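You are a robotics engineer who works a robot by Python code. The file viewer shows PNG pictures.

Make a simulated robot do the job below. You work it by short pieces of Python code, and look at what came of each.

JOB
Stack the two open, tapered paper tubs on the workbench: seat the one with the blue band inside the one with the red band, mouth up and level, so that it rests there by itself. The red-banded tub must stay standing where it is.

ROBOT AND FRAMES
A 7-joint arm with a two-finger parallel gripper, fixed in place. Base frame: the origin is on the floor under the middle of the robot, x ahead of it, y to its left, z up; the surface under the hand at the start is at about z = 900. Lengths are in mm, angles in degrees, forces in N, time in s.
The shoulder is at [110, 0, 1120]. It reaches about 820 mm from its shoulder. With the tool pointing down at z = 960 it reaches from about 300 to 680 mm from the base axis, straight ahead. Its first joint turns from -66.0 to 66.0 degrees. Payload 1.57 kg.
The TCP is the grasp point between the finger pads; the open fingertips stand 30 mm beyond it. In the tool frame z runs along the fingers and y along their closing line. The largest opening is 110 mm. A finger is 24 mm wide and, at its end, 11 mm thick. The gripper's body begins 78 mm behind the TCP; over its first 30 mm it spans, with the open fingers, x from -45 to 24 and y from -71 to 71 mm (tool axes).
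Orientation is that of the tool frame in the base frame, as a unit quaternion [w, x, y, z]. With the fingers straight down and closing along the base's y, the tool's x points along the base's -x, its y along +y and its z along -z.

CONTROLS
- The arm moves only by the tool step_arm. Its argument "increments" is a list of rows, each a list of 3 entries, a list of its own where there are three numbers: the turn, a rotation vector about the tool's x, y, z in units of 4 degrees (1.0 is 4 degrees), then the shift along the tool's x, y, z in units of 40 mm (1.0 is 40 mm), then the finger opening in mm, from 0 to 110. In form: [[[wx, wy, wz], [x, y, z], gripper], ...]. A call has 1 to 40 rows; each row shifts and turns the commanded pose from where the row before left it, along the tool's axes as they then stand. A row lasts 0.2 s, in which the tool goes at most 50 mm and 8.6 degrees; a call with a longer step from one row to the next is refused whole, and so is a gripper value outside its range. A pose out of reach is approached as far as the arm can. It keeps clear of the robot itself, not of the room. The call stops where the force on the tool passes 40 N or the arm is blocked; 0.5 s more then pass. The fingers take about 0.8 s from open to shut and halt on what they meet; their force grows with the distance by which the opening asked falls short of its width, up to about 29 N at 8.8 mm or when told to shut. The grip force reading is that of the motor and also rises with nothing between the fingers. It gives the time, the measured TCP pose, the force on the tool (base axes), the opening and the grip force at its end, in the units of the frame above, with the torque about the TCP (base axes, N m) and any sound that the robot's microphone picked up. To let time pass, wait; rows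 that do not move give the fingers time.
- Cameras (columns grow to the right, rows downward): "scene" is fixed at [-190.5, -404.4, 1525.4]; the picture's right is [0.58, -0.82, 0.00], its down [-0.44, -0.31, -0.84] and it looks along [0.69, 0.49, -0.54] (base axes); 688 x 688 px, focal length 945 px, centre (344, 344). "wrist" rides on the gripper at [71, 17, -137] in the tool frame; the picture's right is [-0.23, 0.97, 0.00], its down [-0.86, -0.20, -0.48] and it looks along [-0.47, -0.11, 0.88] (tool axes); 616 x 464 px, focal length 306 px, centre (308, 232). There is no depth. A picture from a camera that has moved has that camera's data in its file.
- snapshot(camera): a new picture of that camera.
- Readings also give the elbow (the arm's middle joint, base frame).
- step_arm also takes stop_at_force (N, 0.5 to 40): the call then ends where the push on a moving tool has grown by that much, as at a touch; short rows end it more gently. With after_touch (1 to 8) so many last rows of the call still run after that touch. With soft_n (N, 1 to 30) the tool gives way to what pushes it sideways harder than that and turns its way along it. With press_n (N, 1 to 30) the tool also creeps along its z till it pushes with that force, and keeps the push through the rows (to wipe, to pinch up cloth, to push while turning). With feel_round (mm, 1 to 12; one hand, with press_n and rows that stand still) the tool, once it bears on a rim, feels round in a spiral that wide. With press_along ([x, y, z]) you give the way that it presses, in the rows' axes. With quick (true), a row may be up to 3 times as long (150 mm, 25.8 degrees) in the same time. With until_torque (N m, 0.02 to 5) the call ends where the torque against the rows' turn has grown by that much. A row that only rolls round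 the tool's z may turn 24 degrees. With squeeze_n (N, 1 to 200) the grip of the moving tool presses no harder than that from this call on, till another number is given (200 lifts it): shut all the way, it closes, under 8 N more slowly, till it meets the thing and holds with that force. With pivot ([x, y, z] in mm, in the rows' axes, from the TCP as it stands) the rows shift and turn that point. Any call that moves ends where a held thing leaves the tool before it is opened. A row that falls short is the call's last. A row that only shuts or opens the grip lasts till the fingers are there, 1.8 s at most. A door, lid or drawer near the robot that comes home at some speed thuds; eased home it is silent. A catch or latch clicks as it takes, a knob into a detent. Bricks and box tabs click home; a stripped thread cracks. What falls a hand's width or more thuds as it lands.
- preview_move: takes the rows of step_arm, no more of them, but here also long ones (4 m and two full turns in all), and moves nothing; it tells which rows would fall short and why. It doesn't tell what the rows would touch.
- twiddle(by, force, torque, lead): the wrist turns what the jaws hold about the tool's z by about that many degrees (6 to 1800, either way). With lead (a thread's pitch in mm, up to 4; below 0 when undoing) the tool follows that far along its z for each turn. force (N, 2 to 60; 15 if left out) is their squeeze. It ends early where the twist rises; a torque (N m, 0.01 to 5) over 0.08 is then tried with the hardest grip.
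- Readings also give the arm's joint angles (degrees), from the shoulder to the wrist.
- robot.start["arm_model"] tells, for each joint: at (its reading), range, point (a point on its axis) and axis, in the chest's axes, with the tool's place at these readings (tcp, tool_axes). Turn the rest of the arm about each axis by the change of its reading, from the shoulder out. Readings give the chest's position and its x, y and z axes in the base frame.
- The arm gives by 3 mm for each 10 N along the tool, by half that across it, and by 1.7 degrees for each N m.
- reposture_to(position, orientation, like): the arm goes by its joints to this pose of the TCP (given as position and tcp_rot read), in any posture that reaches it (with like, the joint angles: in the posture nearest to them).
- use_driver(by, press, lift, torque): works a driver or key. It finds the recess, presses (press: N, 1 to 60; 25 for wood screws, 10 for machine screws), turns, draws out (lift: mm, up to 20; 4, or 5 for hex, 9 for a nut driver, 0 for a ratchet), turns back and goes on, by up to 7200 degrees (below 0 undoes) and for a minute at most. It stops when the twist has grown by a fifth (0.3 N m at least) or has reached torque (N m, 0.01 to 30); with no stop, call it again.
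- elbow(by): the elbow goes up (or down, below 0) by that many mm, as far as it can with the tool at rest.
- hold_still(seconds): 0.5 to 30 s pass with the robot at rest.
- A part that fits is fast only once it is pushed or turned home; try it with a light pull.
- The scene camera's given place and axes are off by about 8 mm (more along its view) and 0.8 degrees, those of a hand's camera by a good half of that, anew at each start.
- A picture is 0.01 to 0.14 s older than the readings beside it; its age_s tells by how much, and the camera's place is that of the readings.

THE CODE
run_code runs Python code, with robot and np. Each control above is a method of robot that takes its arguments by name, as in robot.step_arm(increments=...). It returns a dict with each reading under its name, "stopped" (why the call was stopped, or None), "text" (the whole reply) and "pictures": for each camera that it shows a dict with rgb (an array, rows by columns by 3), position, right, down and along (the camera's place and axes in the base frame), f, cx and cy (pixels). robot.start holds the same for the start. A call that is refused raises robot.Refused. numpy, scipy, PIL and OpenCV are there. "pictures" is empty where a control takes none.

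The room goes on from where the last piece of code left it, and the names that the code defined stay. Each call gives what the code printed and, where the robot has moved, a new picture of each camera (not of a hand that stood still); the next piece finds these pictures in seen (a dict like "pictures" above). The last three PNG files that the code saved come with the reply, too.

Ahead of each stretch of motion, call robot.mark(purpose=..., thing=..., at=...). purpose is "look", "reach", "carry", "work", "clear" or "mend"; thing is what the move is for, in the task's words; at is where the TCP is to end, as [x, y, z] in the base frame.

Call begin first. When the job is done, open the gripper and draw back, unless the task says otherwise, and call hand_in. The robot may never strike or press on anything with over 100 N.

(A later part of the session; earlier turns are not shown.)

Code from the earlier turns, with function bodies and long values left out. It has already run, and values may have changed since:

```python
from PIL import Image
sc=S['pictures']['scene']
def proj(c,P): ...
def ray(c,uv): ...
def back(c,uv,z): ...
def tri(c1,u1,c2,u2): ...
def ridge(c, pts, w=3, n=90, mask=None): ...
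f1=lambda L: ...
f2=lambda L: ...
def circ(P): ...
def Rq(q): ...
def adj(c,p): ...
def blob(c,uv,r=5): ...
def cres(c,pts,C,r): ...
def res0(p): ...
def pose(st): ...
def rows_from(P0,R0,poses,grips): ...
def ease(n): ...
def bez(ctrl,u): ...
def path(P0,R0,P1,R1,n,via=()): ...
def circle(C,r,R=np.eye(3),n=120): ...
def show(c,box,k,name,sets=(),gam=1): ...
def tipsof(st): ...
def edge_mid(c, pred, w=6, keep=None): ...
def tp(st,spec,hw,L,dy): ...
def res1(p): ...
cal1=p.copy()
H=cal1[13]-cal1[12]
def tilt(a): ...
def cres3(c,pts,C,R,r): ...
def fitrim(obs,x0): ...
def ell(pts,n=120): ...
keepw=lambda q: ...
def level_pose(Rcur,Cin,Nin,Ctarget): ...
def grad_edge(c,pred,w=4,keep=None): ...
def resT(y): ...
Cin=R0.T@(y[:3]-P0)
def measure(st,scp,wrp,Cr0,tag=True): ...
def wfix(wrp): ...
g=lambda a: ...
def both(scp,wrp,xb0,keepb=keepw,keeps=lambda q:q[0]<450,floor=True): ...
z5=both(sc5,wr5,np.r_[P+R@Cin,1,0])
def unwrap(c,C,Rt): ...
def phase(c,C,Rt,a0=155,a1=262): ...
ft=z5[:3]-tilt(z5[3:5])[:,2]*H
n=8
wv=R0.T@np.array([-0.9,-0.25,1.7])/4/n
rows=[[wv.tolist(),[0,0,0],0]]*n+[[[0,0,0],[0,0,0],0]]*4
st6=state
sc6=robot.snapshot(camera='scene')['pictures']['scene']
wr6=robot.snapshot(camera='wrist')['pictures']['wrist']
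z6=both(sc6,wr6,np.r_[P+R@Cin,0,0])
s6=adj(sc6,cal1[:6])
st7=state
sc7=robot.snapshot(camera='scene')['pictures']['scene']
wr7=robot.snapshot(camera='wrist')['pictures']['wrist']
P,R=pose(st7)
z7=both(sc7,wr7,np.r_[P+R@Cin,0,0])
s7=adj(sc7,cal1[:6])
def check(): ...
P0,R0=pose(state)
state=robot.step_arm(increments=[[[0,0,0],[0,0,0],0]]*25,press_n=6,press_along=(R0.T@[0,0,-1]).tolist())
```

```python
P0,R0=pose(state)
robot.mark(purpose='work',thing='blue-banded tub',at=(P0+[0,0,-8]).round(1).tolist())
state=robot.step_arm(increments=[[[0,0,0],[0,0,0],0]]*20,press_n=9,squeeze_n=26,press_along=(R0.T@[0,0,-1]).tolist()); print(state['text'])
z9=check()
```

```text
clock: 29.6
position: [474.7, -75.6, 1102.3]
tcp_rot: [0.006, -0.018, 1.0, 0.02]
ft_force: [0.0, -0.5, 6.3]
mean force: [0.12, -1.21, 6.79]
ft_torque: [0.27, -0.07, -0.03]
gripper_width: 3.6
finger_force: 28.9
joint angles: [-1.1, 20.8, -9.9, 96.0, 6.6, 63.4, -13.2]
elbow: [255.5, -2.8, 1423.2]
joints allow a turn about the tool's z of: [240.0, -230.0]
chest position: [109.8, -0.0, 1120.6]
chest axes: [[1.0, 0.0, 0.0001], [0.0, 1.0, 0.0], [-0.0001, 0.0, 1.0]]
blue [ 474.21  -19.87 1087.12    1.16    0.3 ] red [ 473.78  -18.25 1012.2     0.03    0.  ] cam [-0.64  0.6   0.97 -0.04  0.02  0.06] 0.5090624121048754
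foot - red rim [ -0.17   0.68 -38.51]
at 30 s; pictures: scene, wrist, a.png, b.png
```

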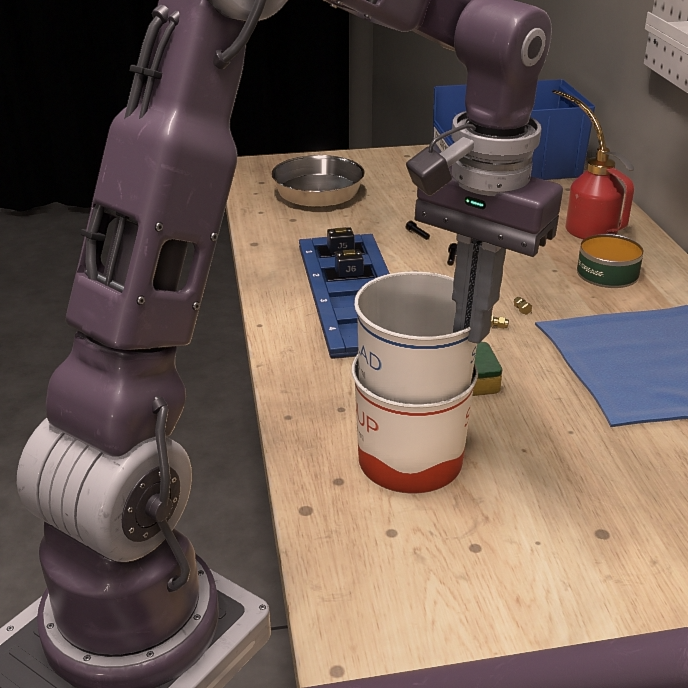

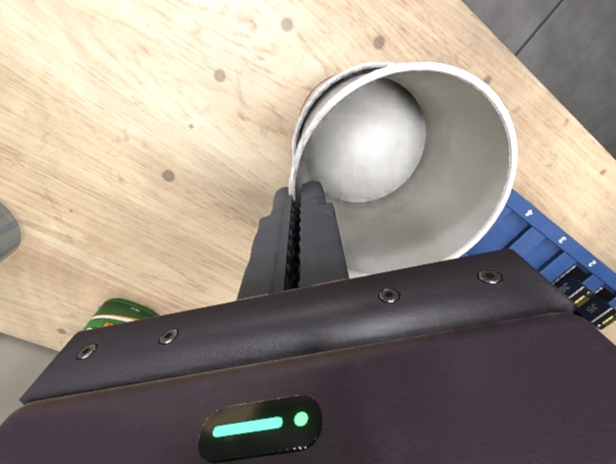

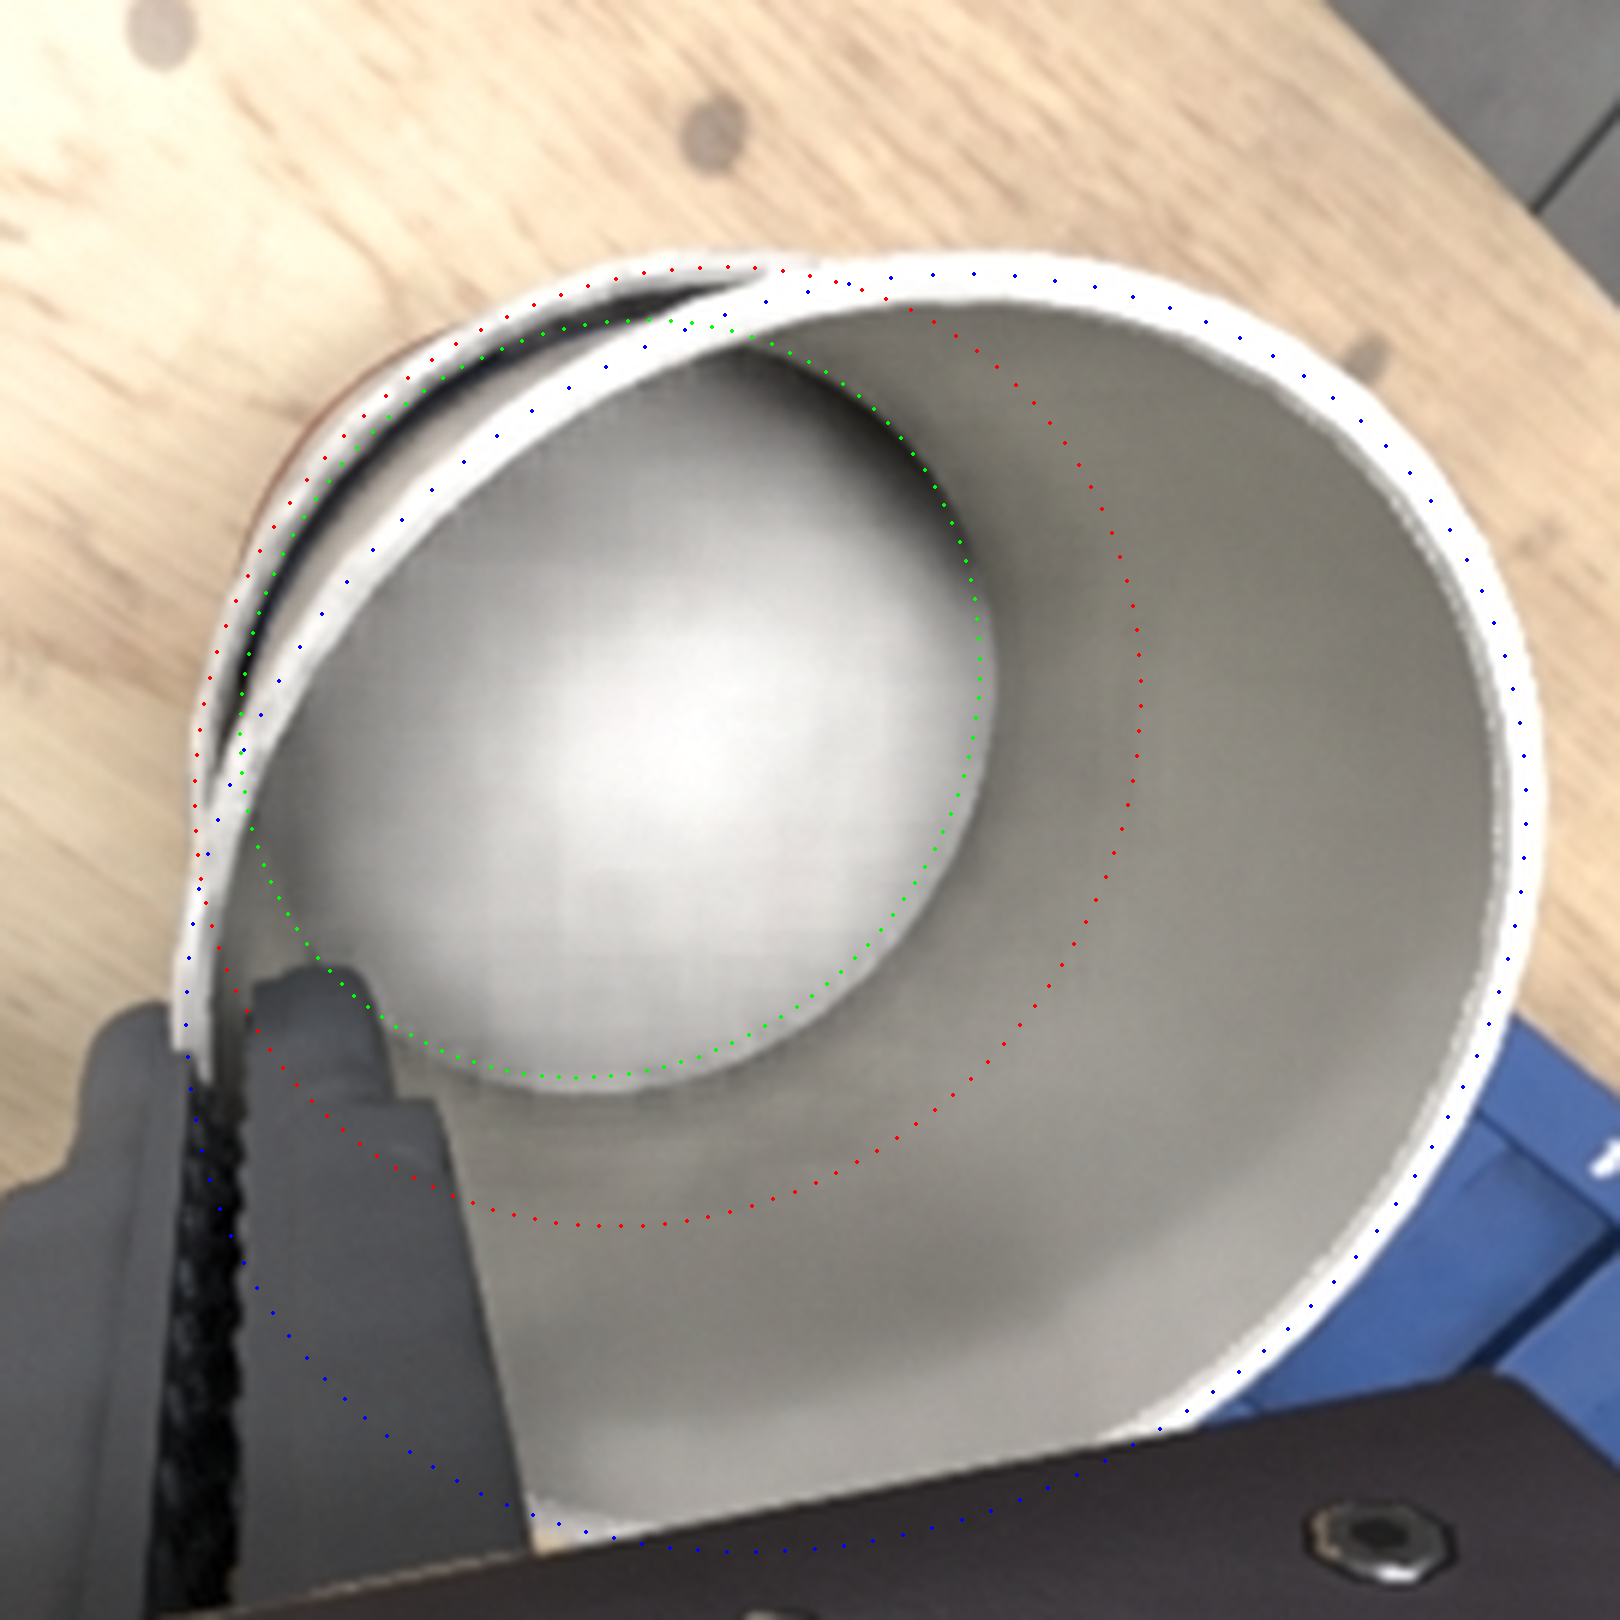

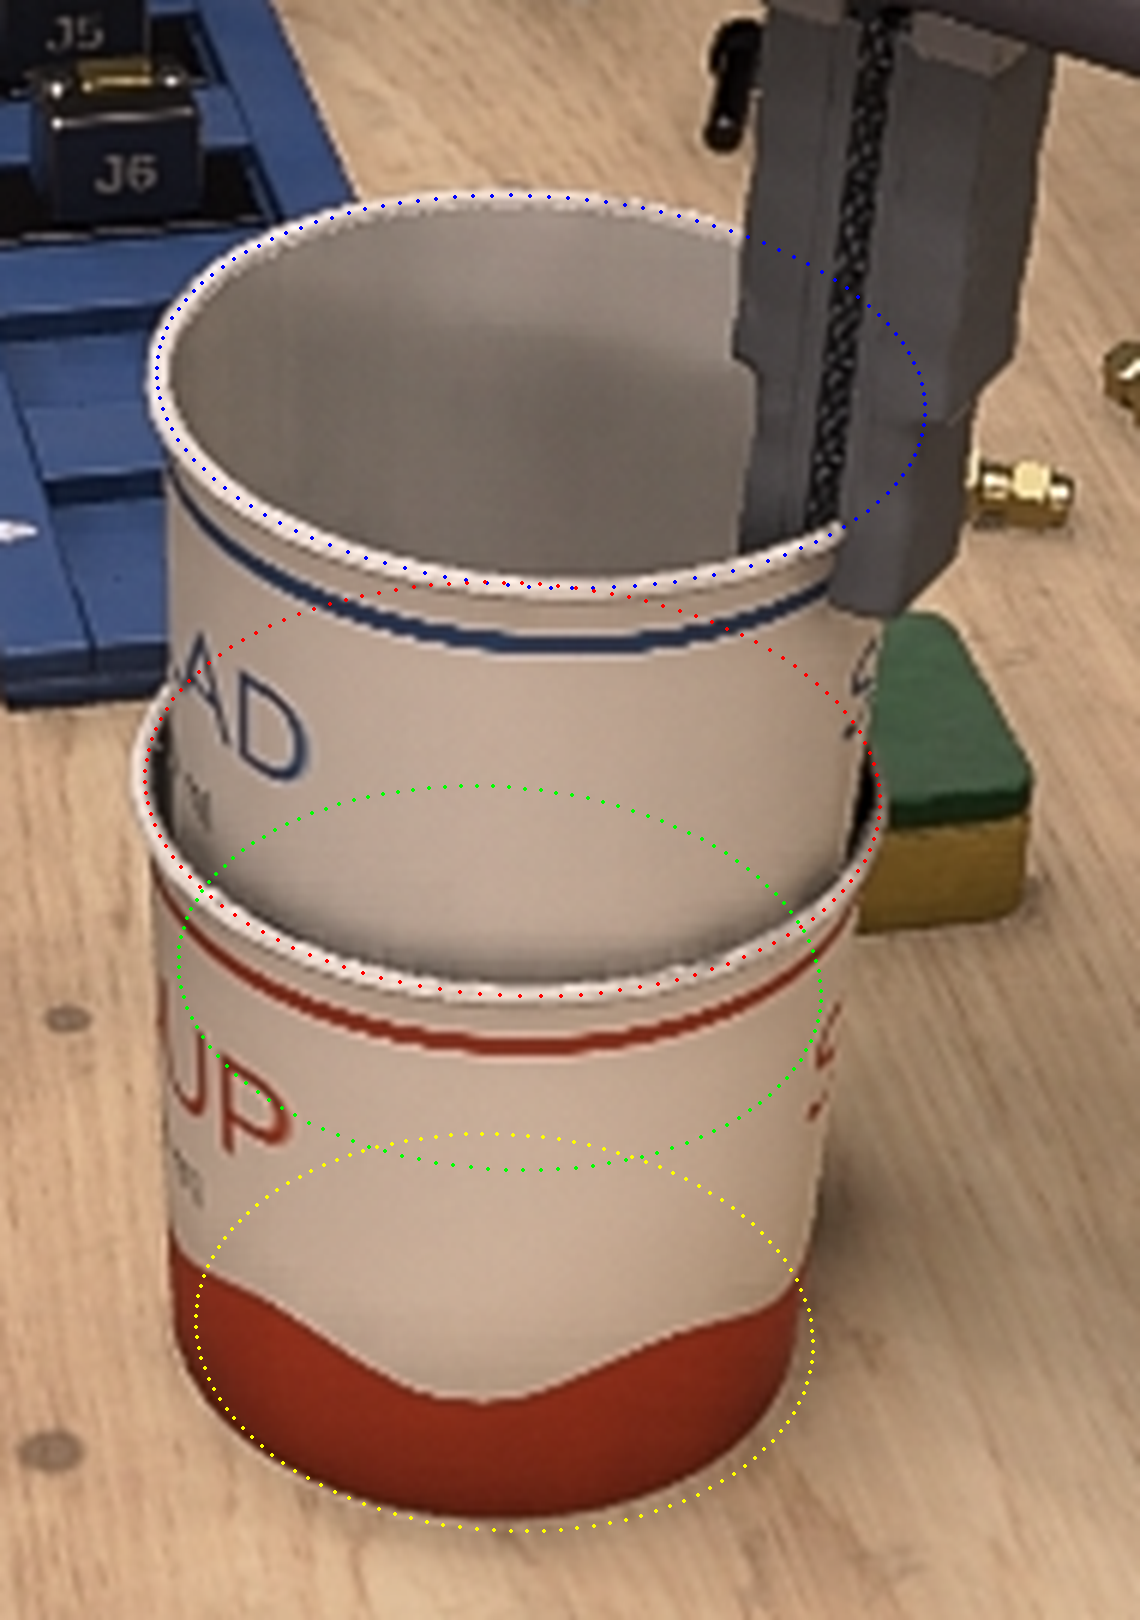

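```python
P0,R0=pose(state)
P1=P0+[0,-5,120]
n=8
poses=path(P0,R0,P1,R0,n)
rows=[[[0,0,0],[0,0,0],30]]+rows_from(P0,R0,poses,[30,30,30,40,55,70,80,80])
robot.mark(purpose='clear',thing='blue-banded tub',at=P1.round(1).tolist())
state=robot.step_arm(increments=rows); print(state['text'])
scp=robot.snapshot(camera='scene')['pictures']['scene']; wrp=robot.snapshot(camera='wrist')['pictures']['wrist']
z10=both(scp,wrp,z9[:5],keepb=lambda q:q[1]<160,keeps=lambda q:True)
```

```text
clock: 32.2
position: [475.3, -77.8, 1219.5]
tcp_rot: [0.005, -0.018, 1.0, 0.015]
ft_force: [-0.4, 0.4, -0.4]
ft_torque: [0.01, 0.02, -0.01]
gripper_width: 79.4
finger_force: 0.0
joint angles: [0.1, 18.0, -8.9, 72.3, 4.5, 89.6, -10.8]
elbow: [239.4, -2.7, 1432.1]
joints allow a turn about the tool's z of: [220.0, -170.0]
chest position: [109.9, -0.0, 1120.6]
chest axes: [[1.0, 0.0, 0.0], [0.0, 1.0, 0.0], [0.0, 0.0, 1.0]]
blue [ 472.79  -20.12 1087.43    1.35   -0.22] red [ 473.9   -18.4  1012.15    0.01   -0.03] cam [ 0.18 -1.31  0.55 -0.05  0.15  0.01] 0.47300988521362036
foot - red rim [ -0.68   0.97 -38.15]
at 32 s; pictures: scene, wrist, a.png, b.png
```

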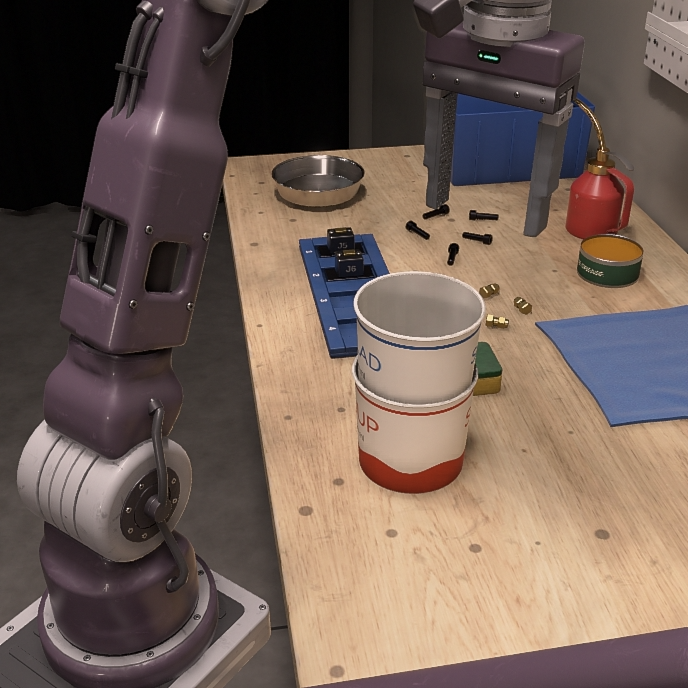

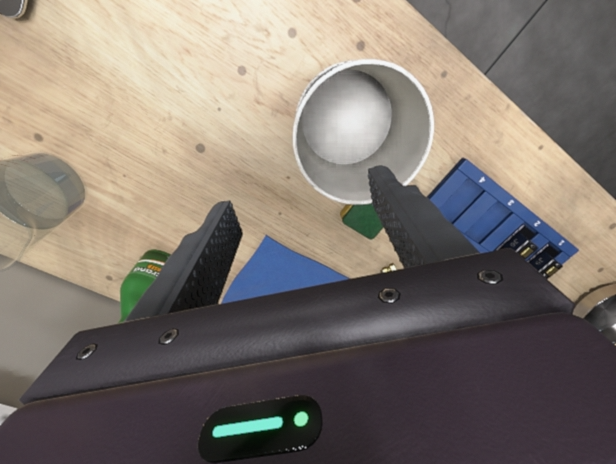

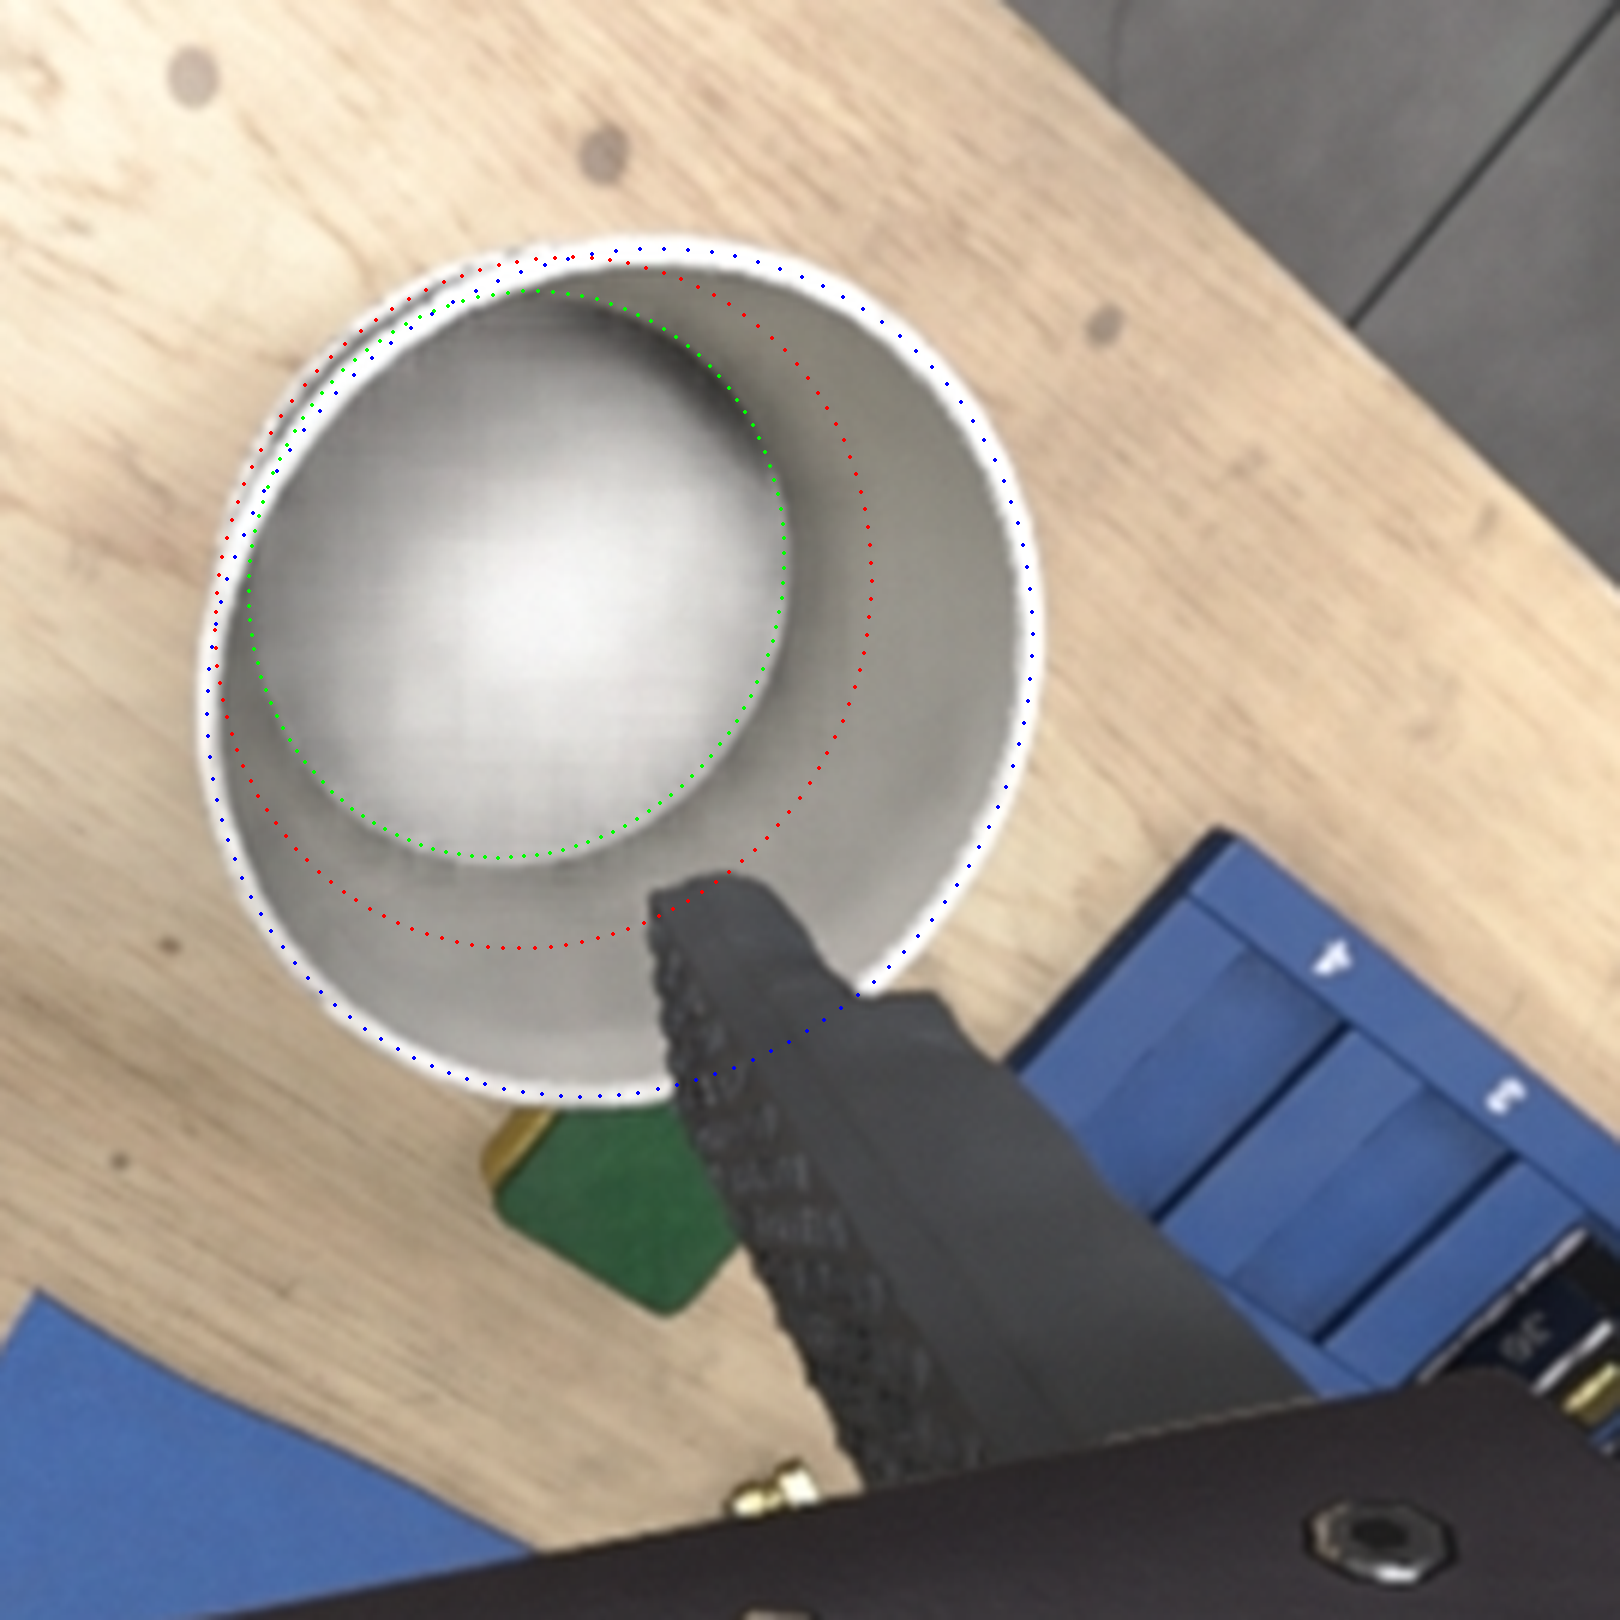

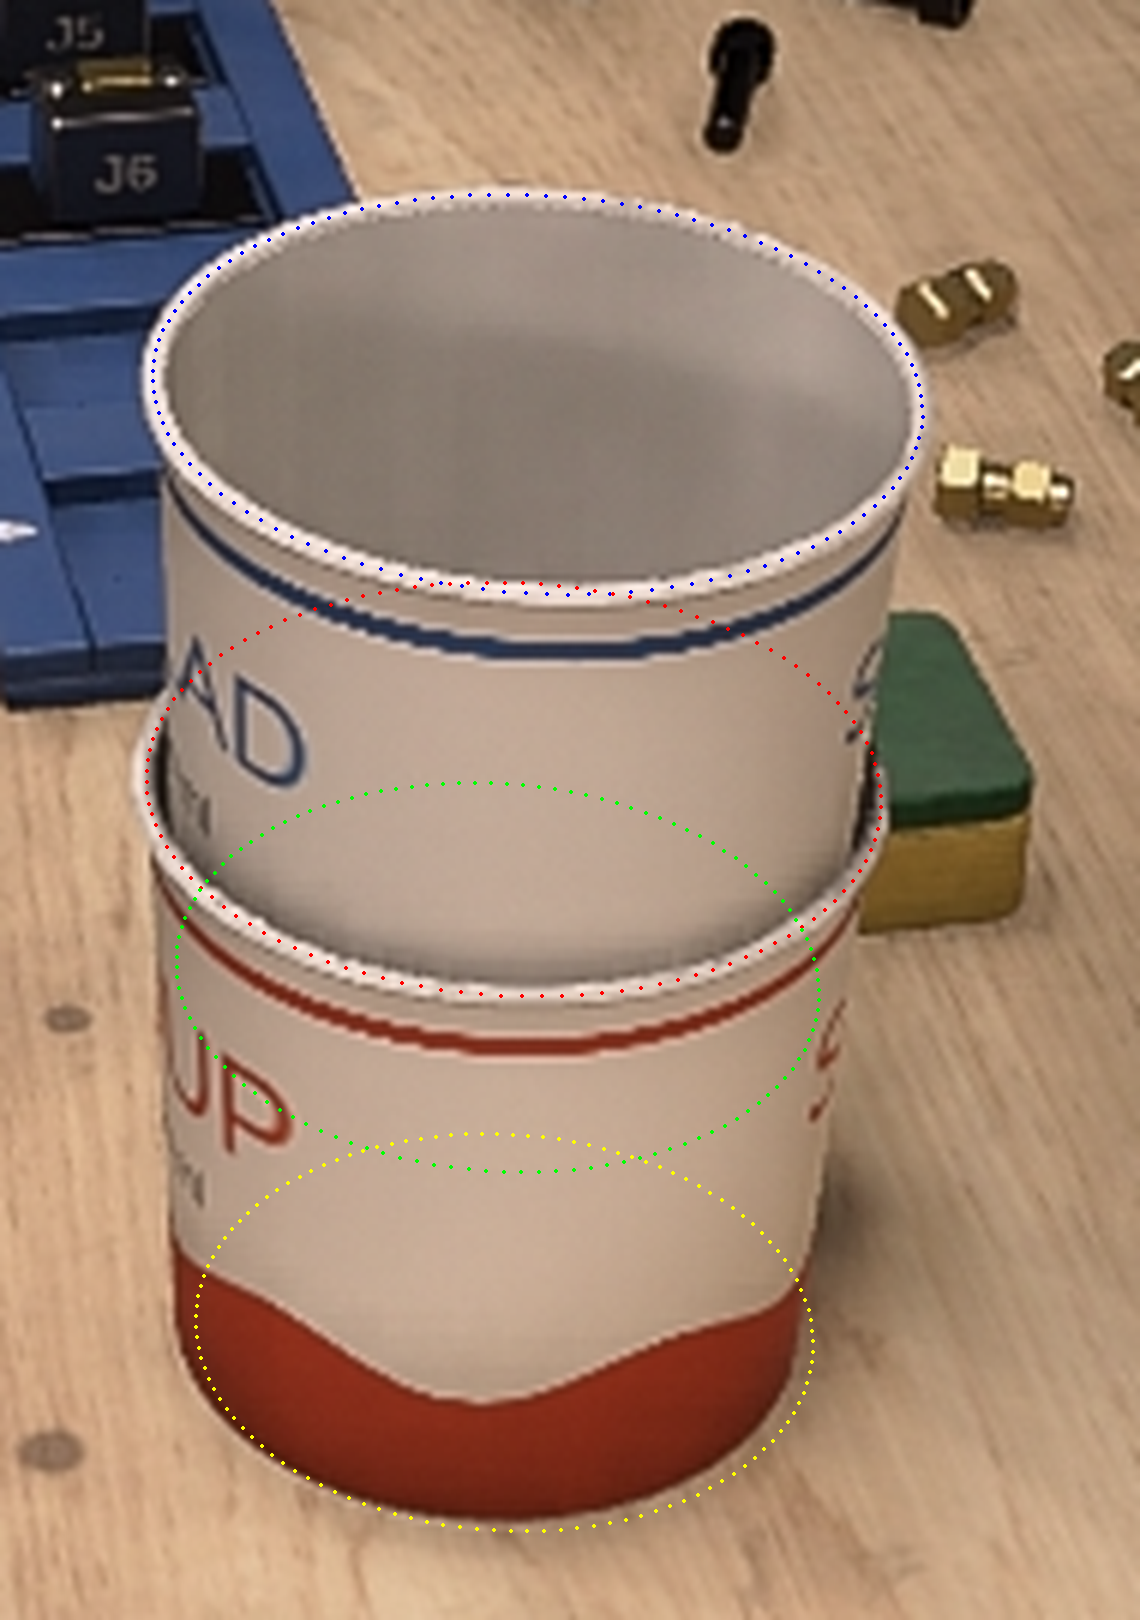

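```python
r=robot.hold_still(seconds=2)
scp=robot.snapshot(camera='scene')['pictures']['scene']; wrp=robot.snapshot(camera='wrist')['pictures']['wrist']
z11=both(scp,wrp,z10[:5],keepb=lambda q:q[1]<160,keeps=lambda q:True)
import os; os.remove('a.png'); os.remove('b.png')
Image.fromarray(np.concatenate([sc['rgb'],scp['rgb']],1)).save('c.png')
```

```text
blue [ 473.05  -19.95 1087.23    1.39   -0.22] red [ 473.7   -18.54 1012.27   -0.02    0.01] cam [ 0.1  -0.95  0.25  0.01  0.1   0.01] 0.41184280248552385
foot - red rim [ -0.21   1.33 -38.46]
at 34 s; pictures: scene, wrist, c.png
```

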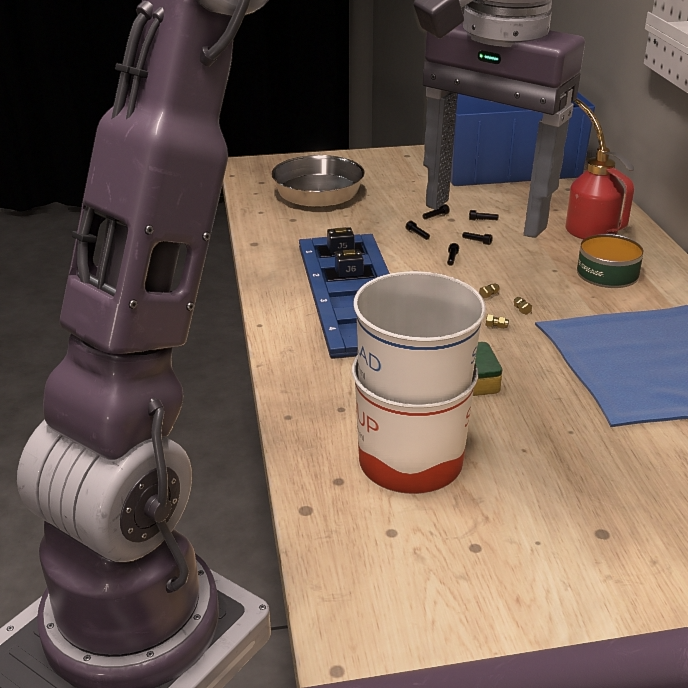

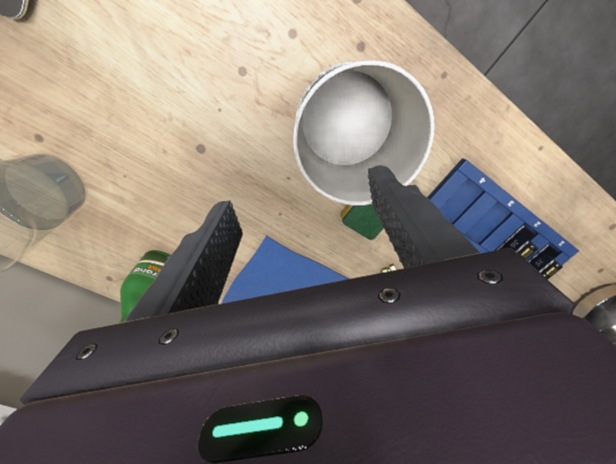

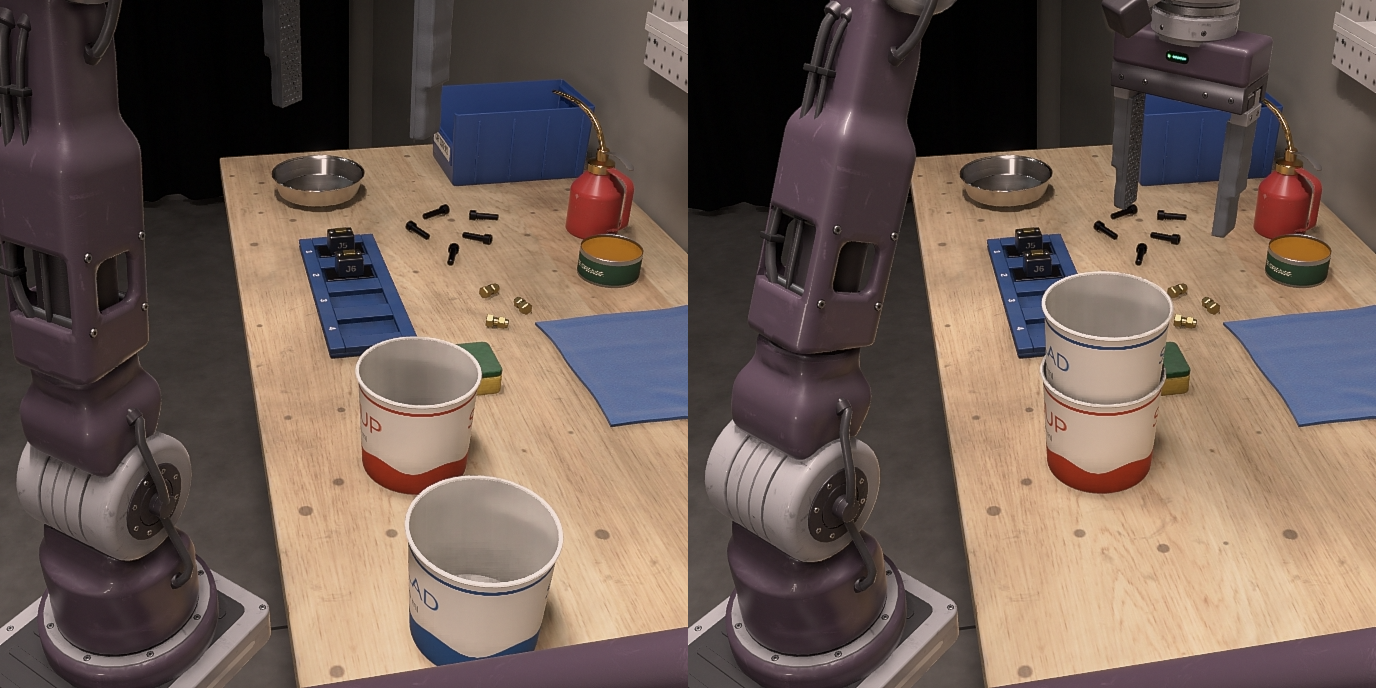

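Request:
hand_in()

```text
Handed in.
```

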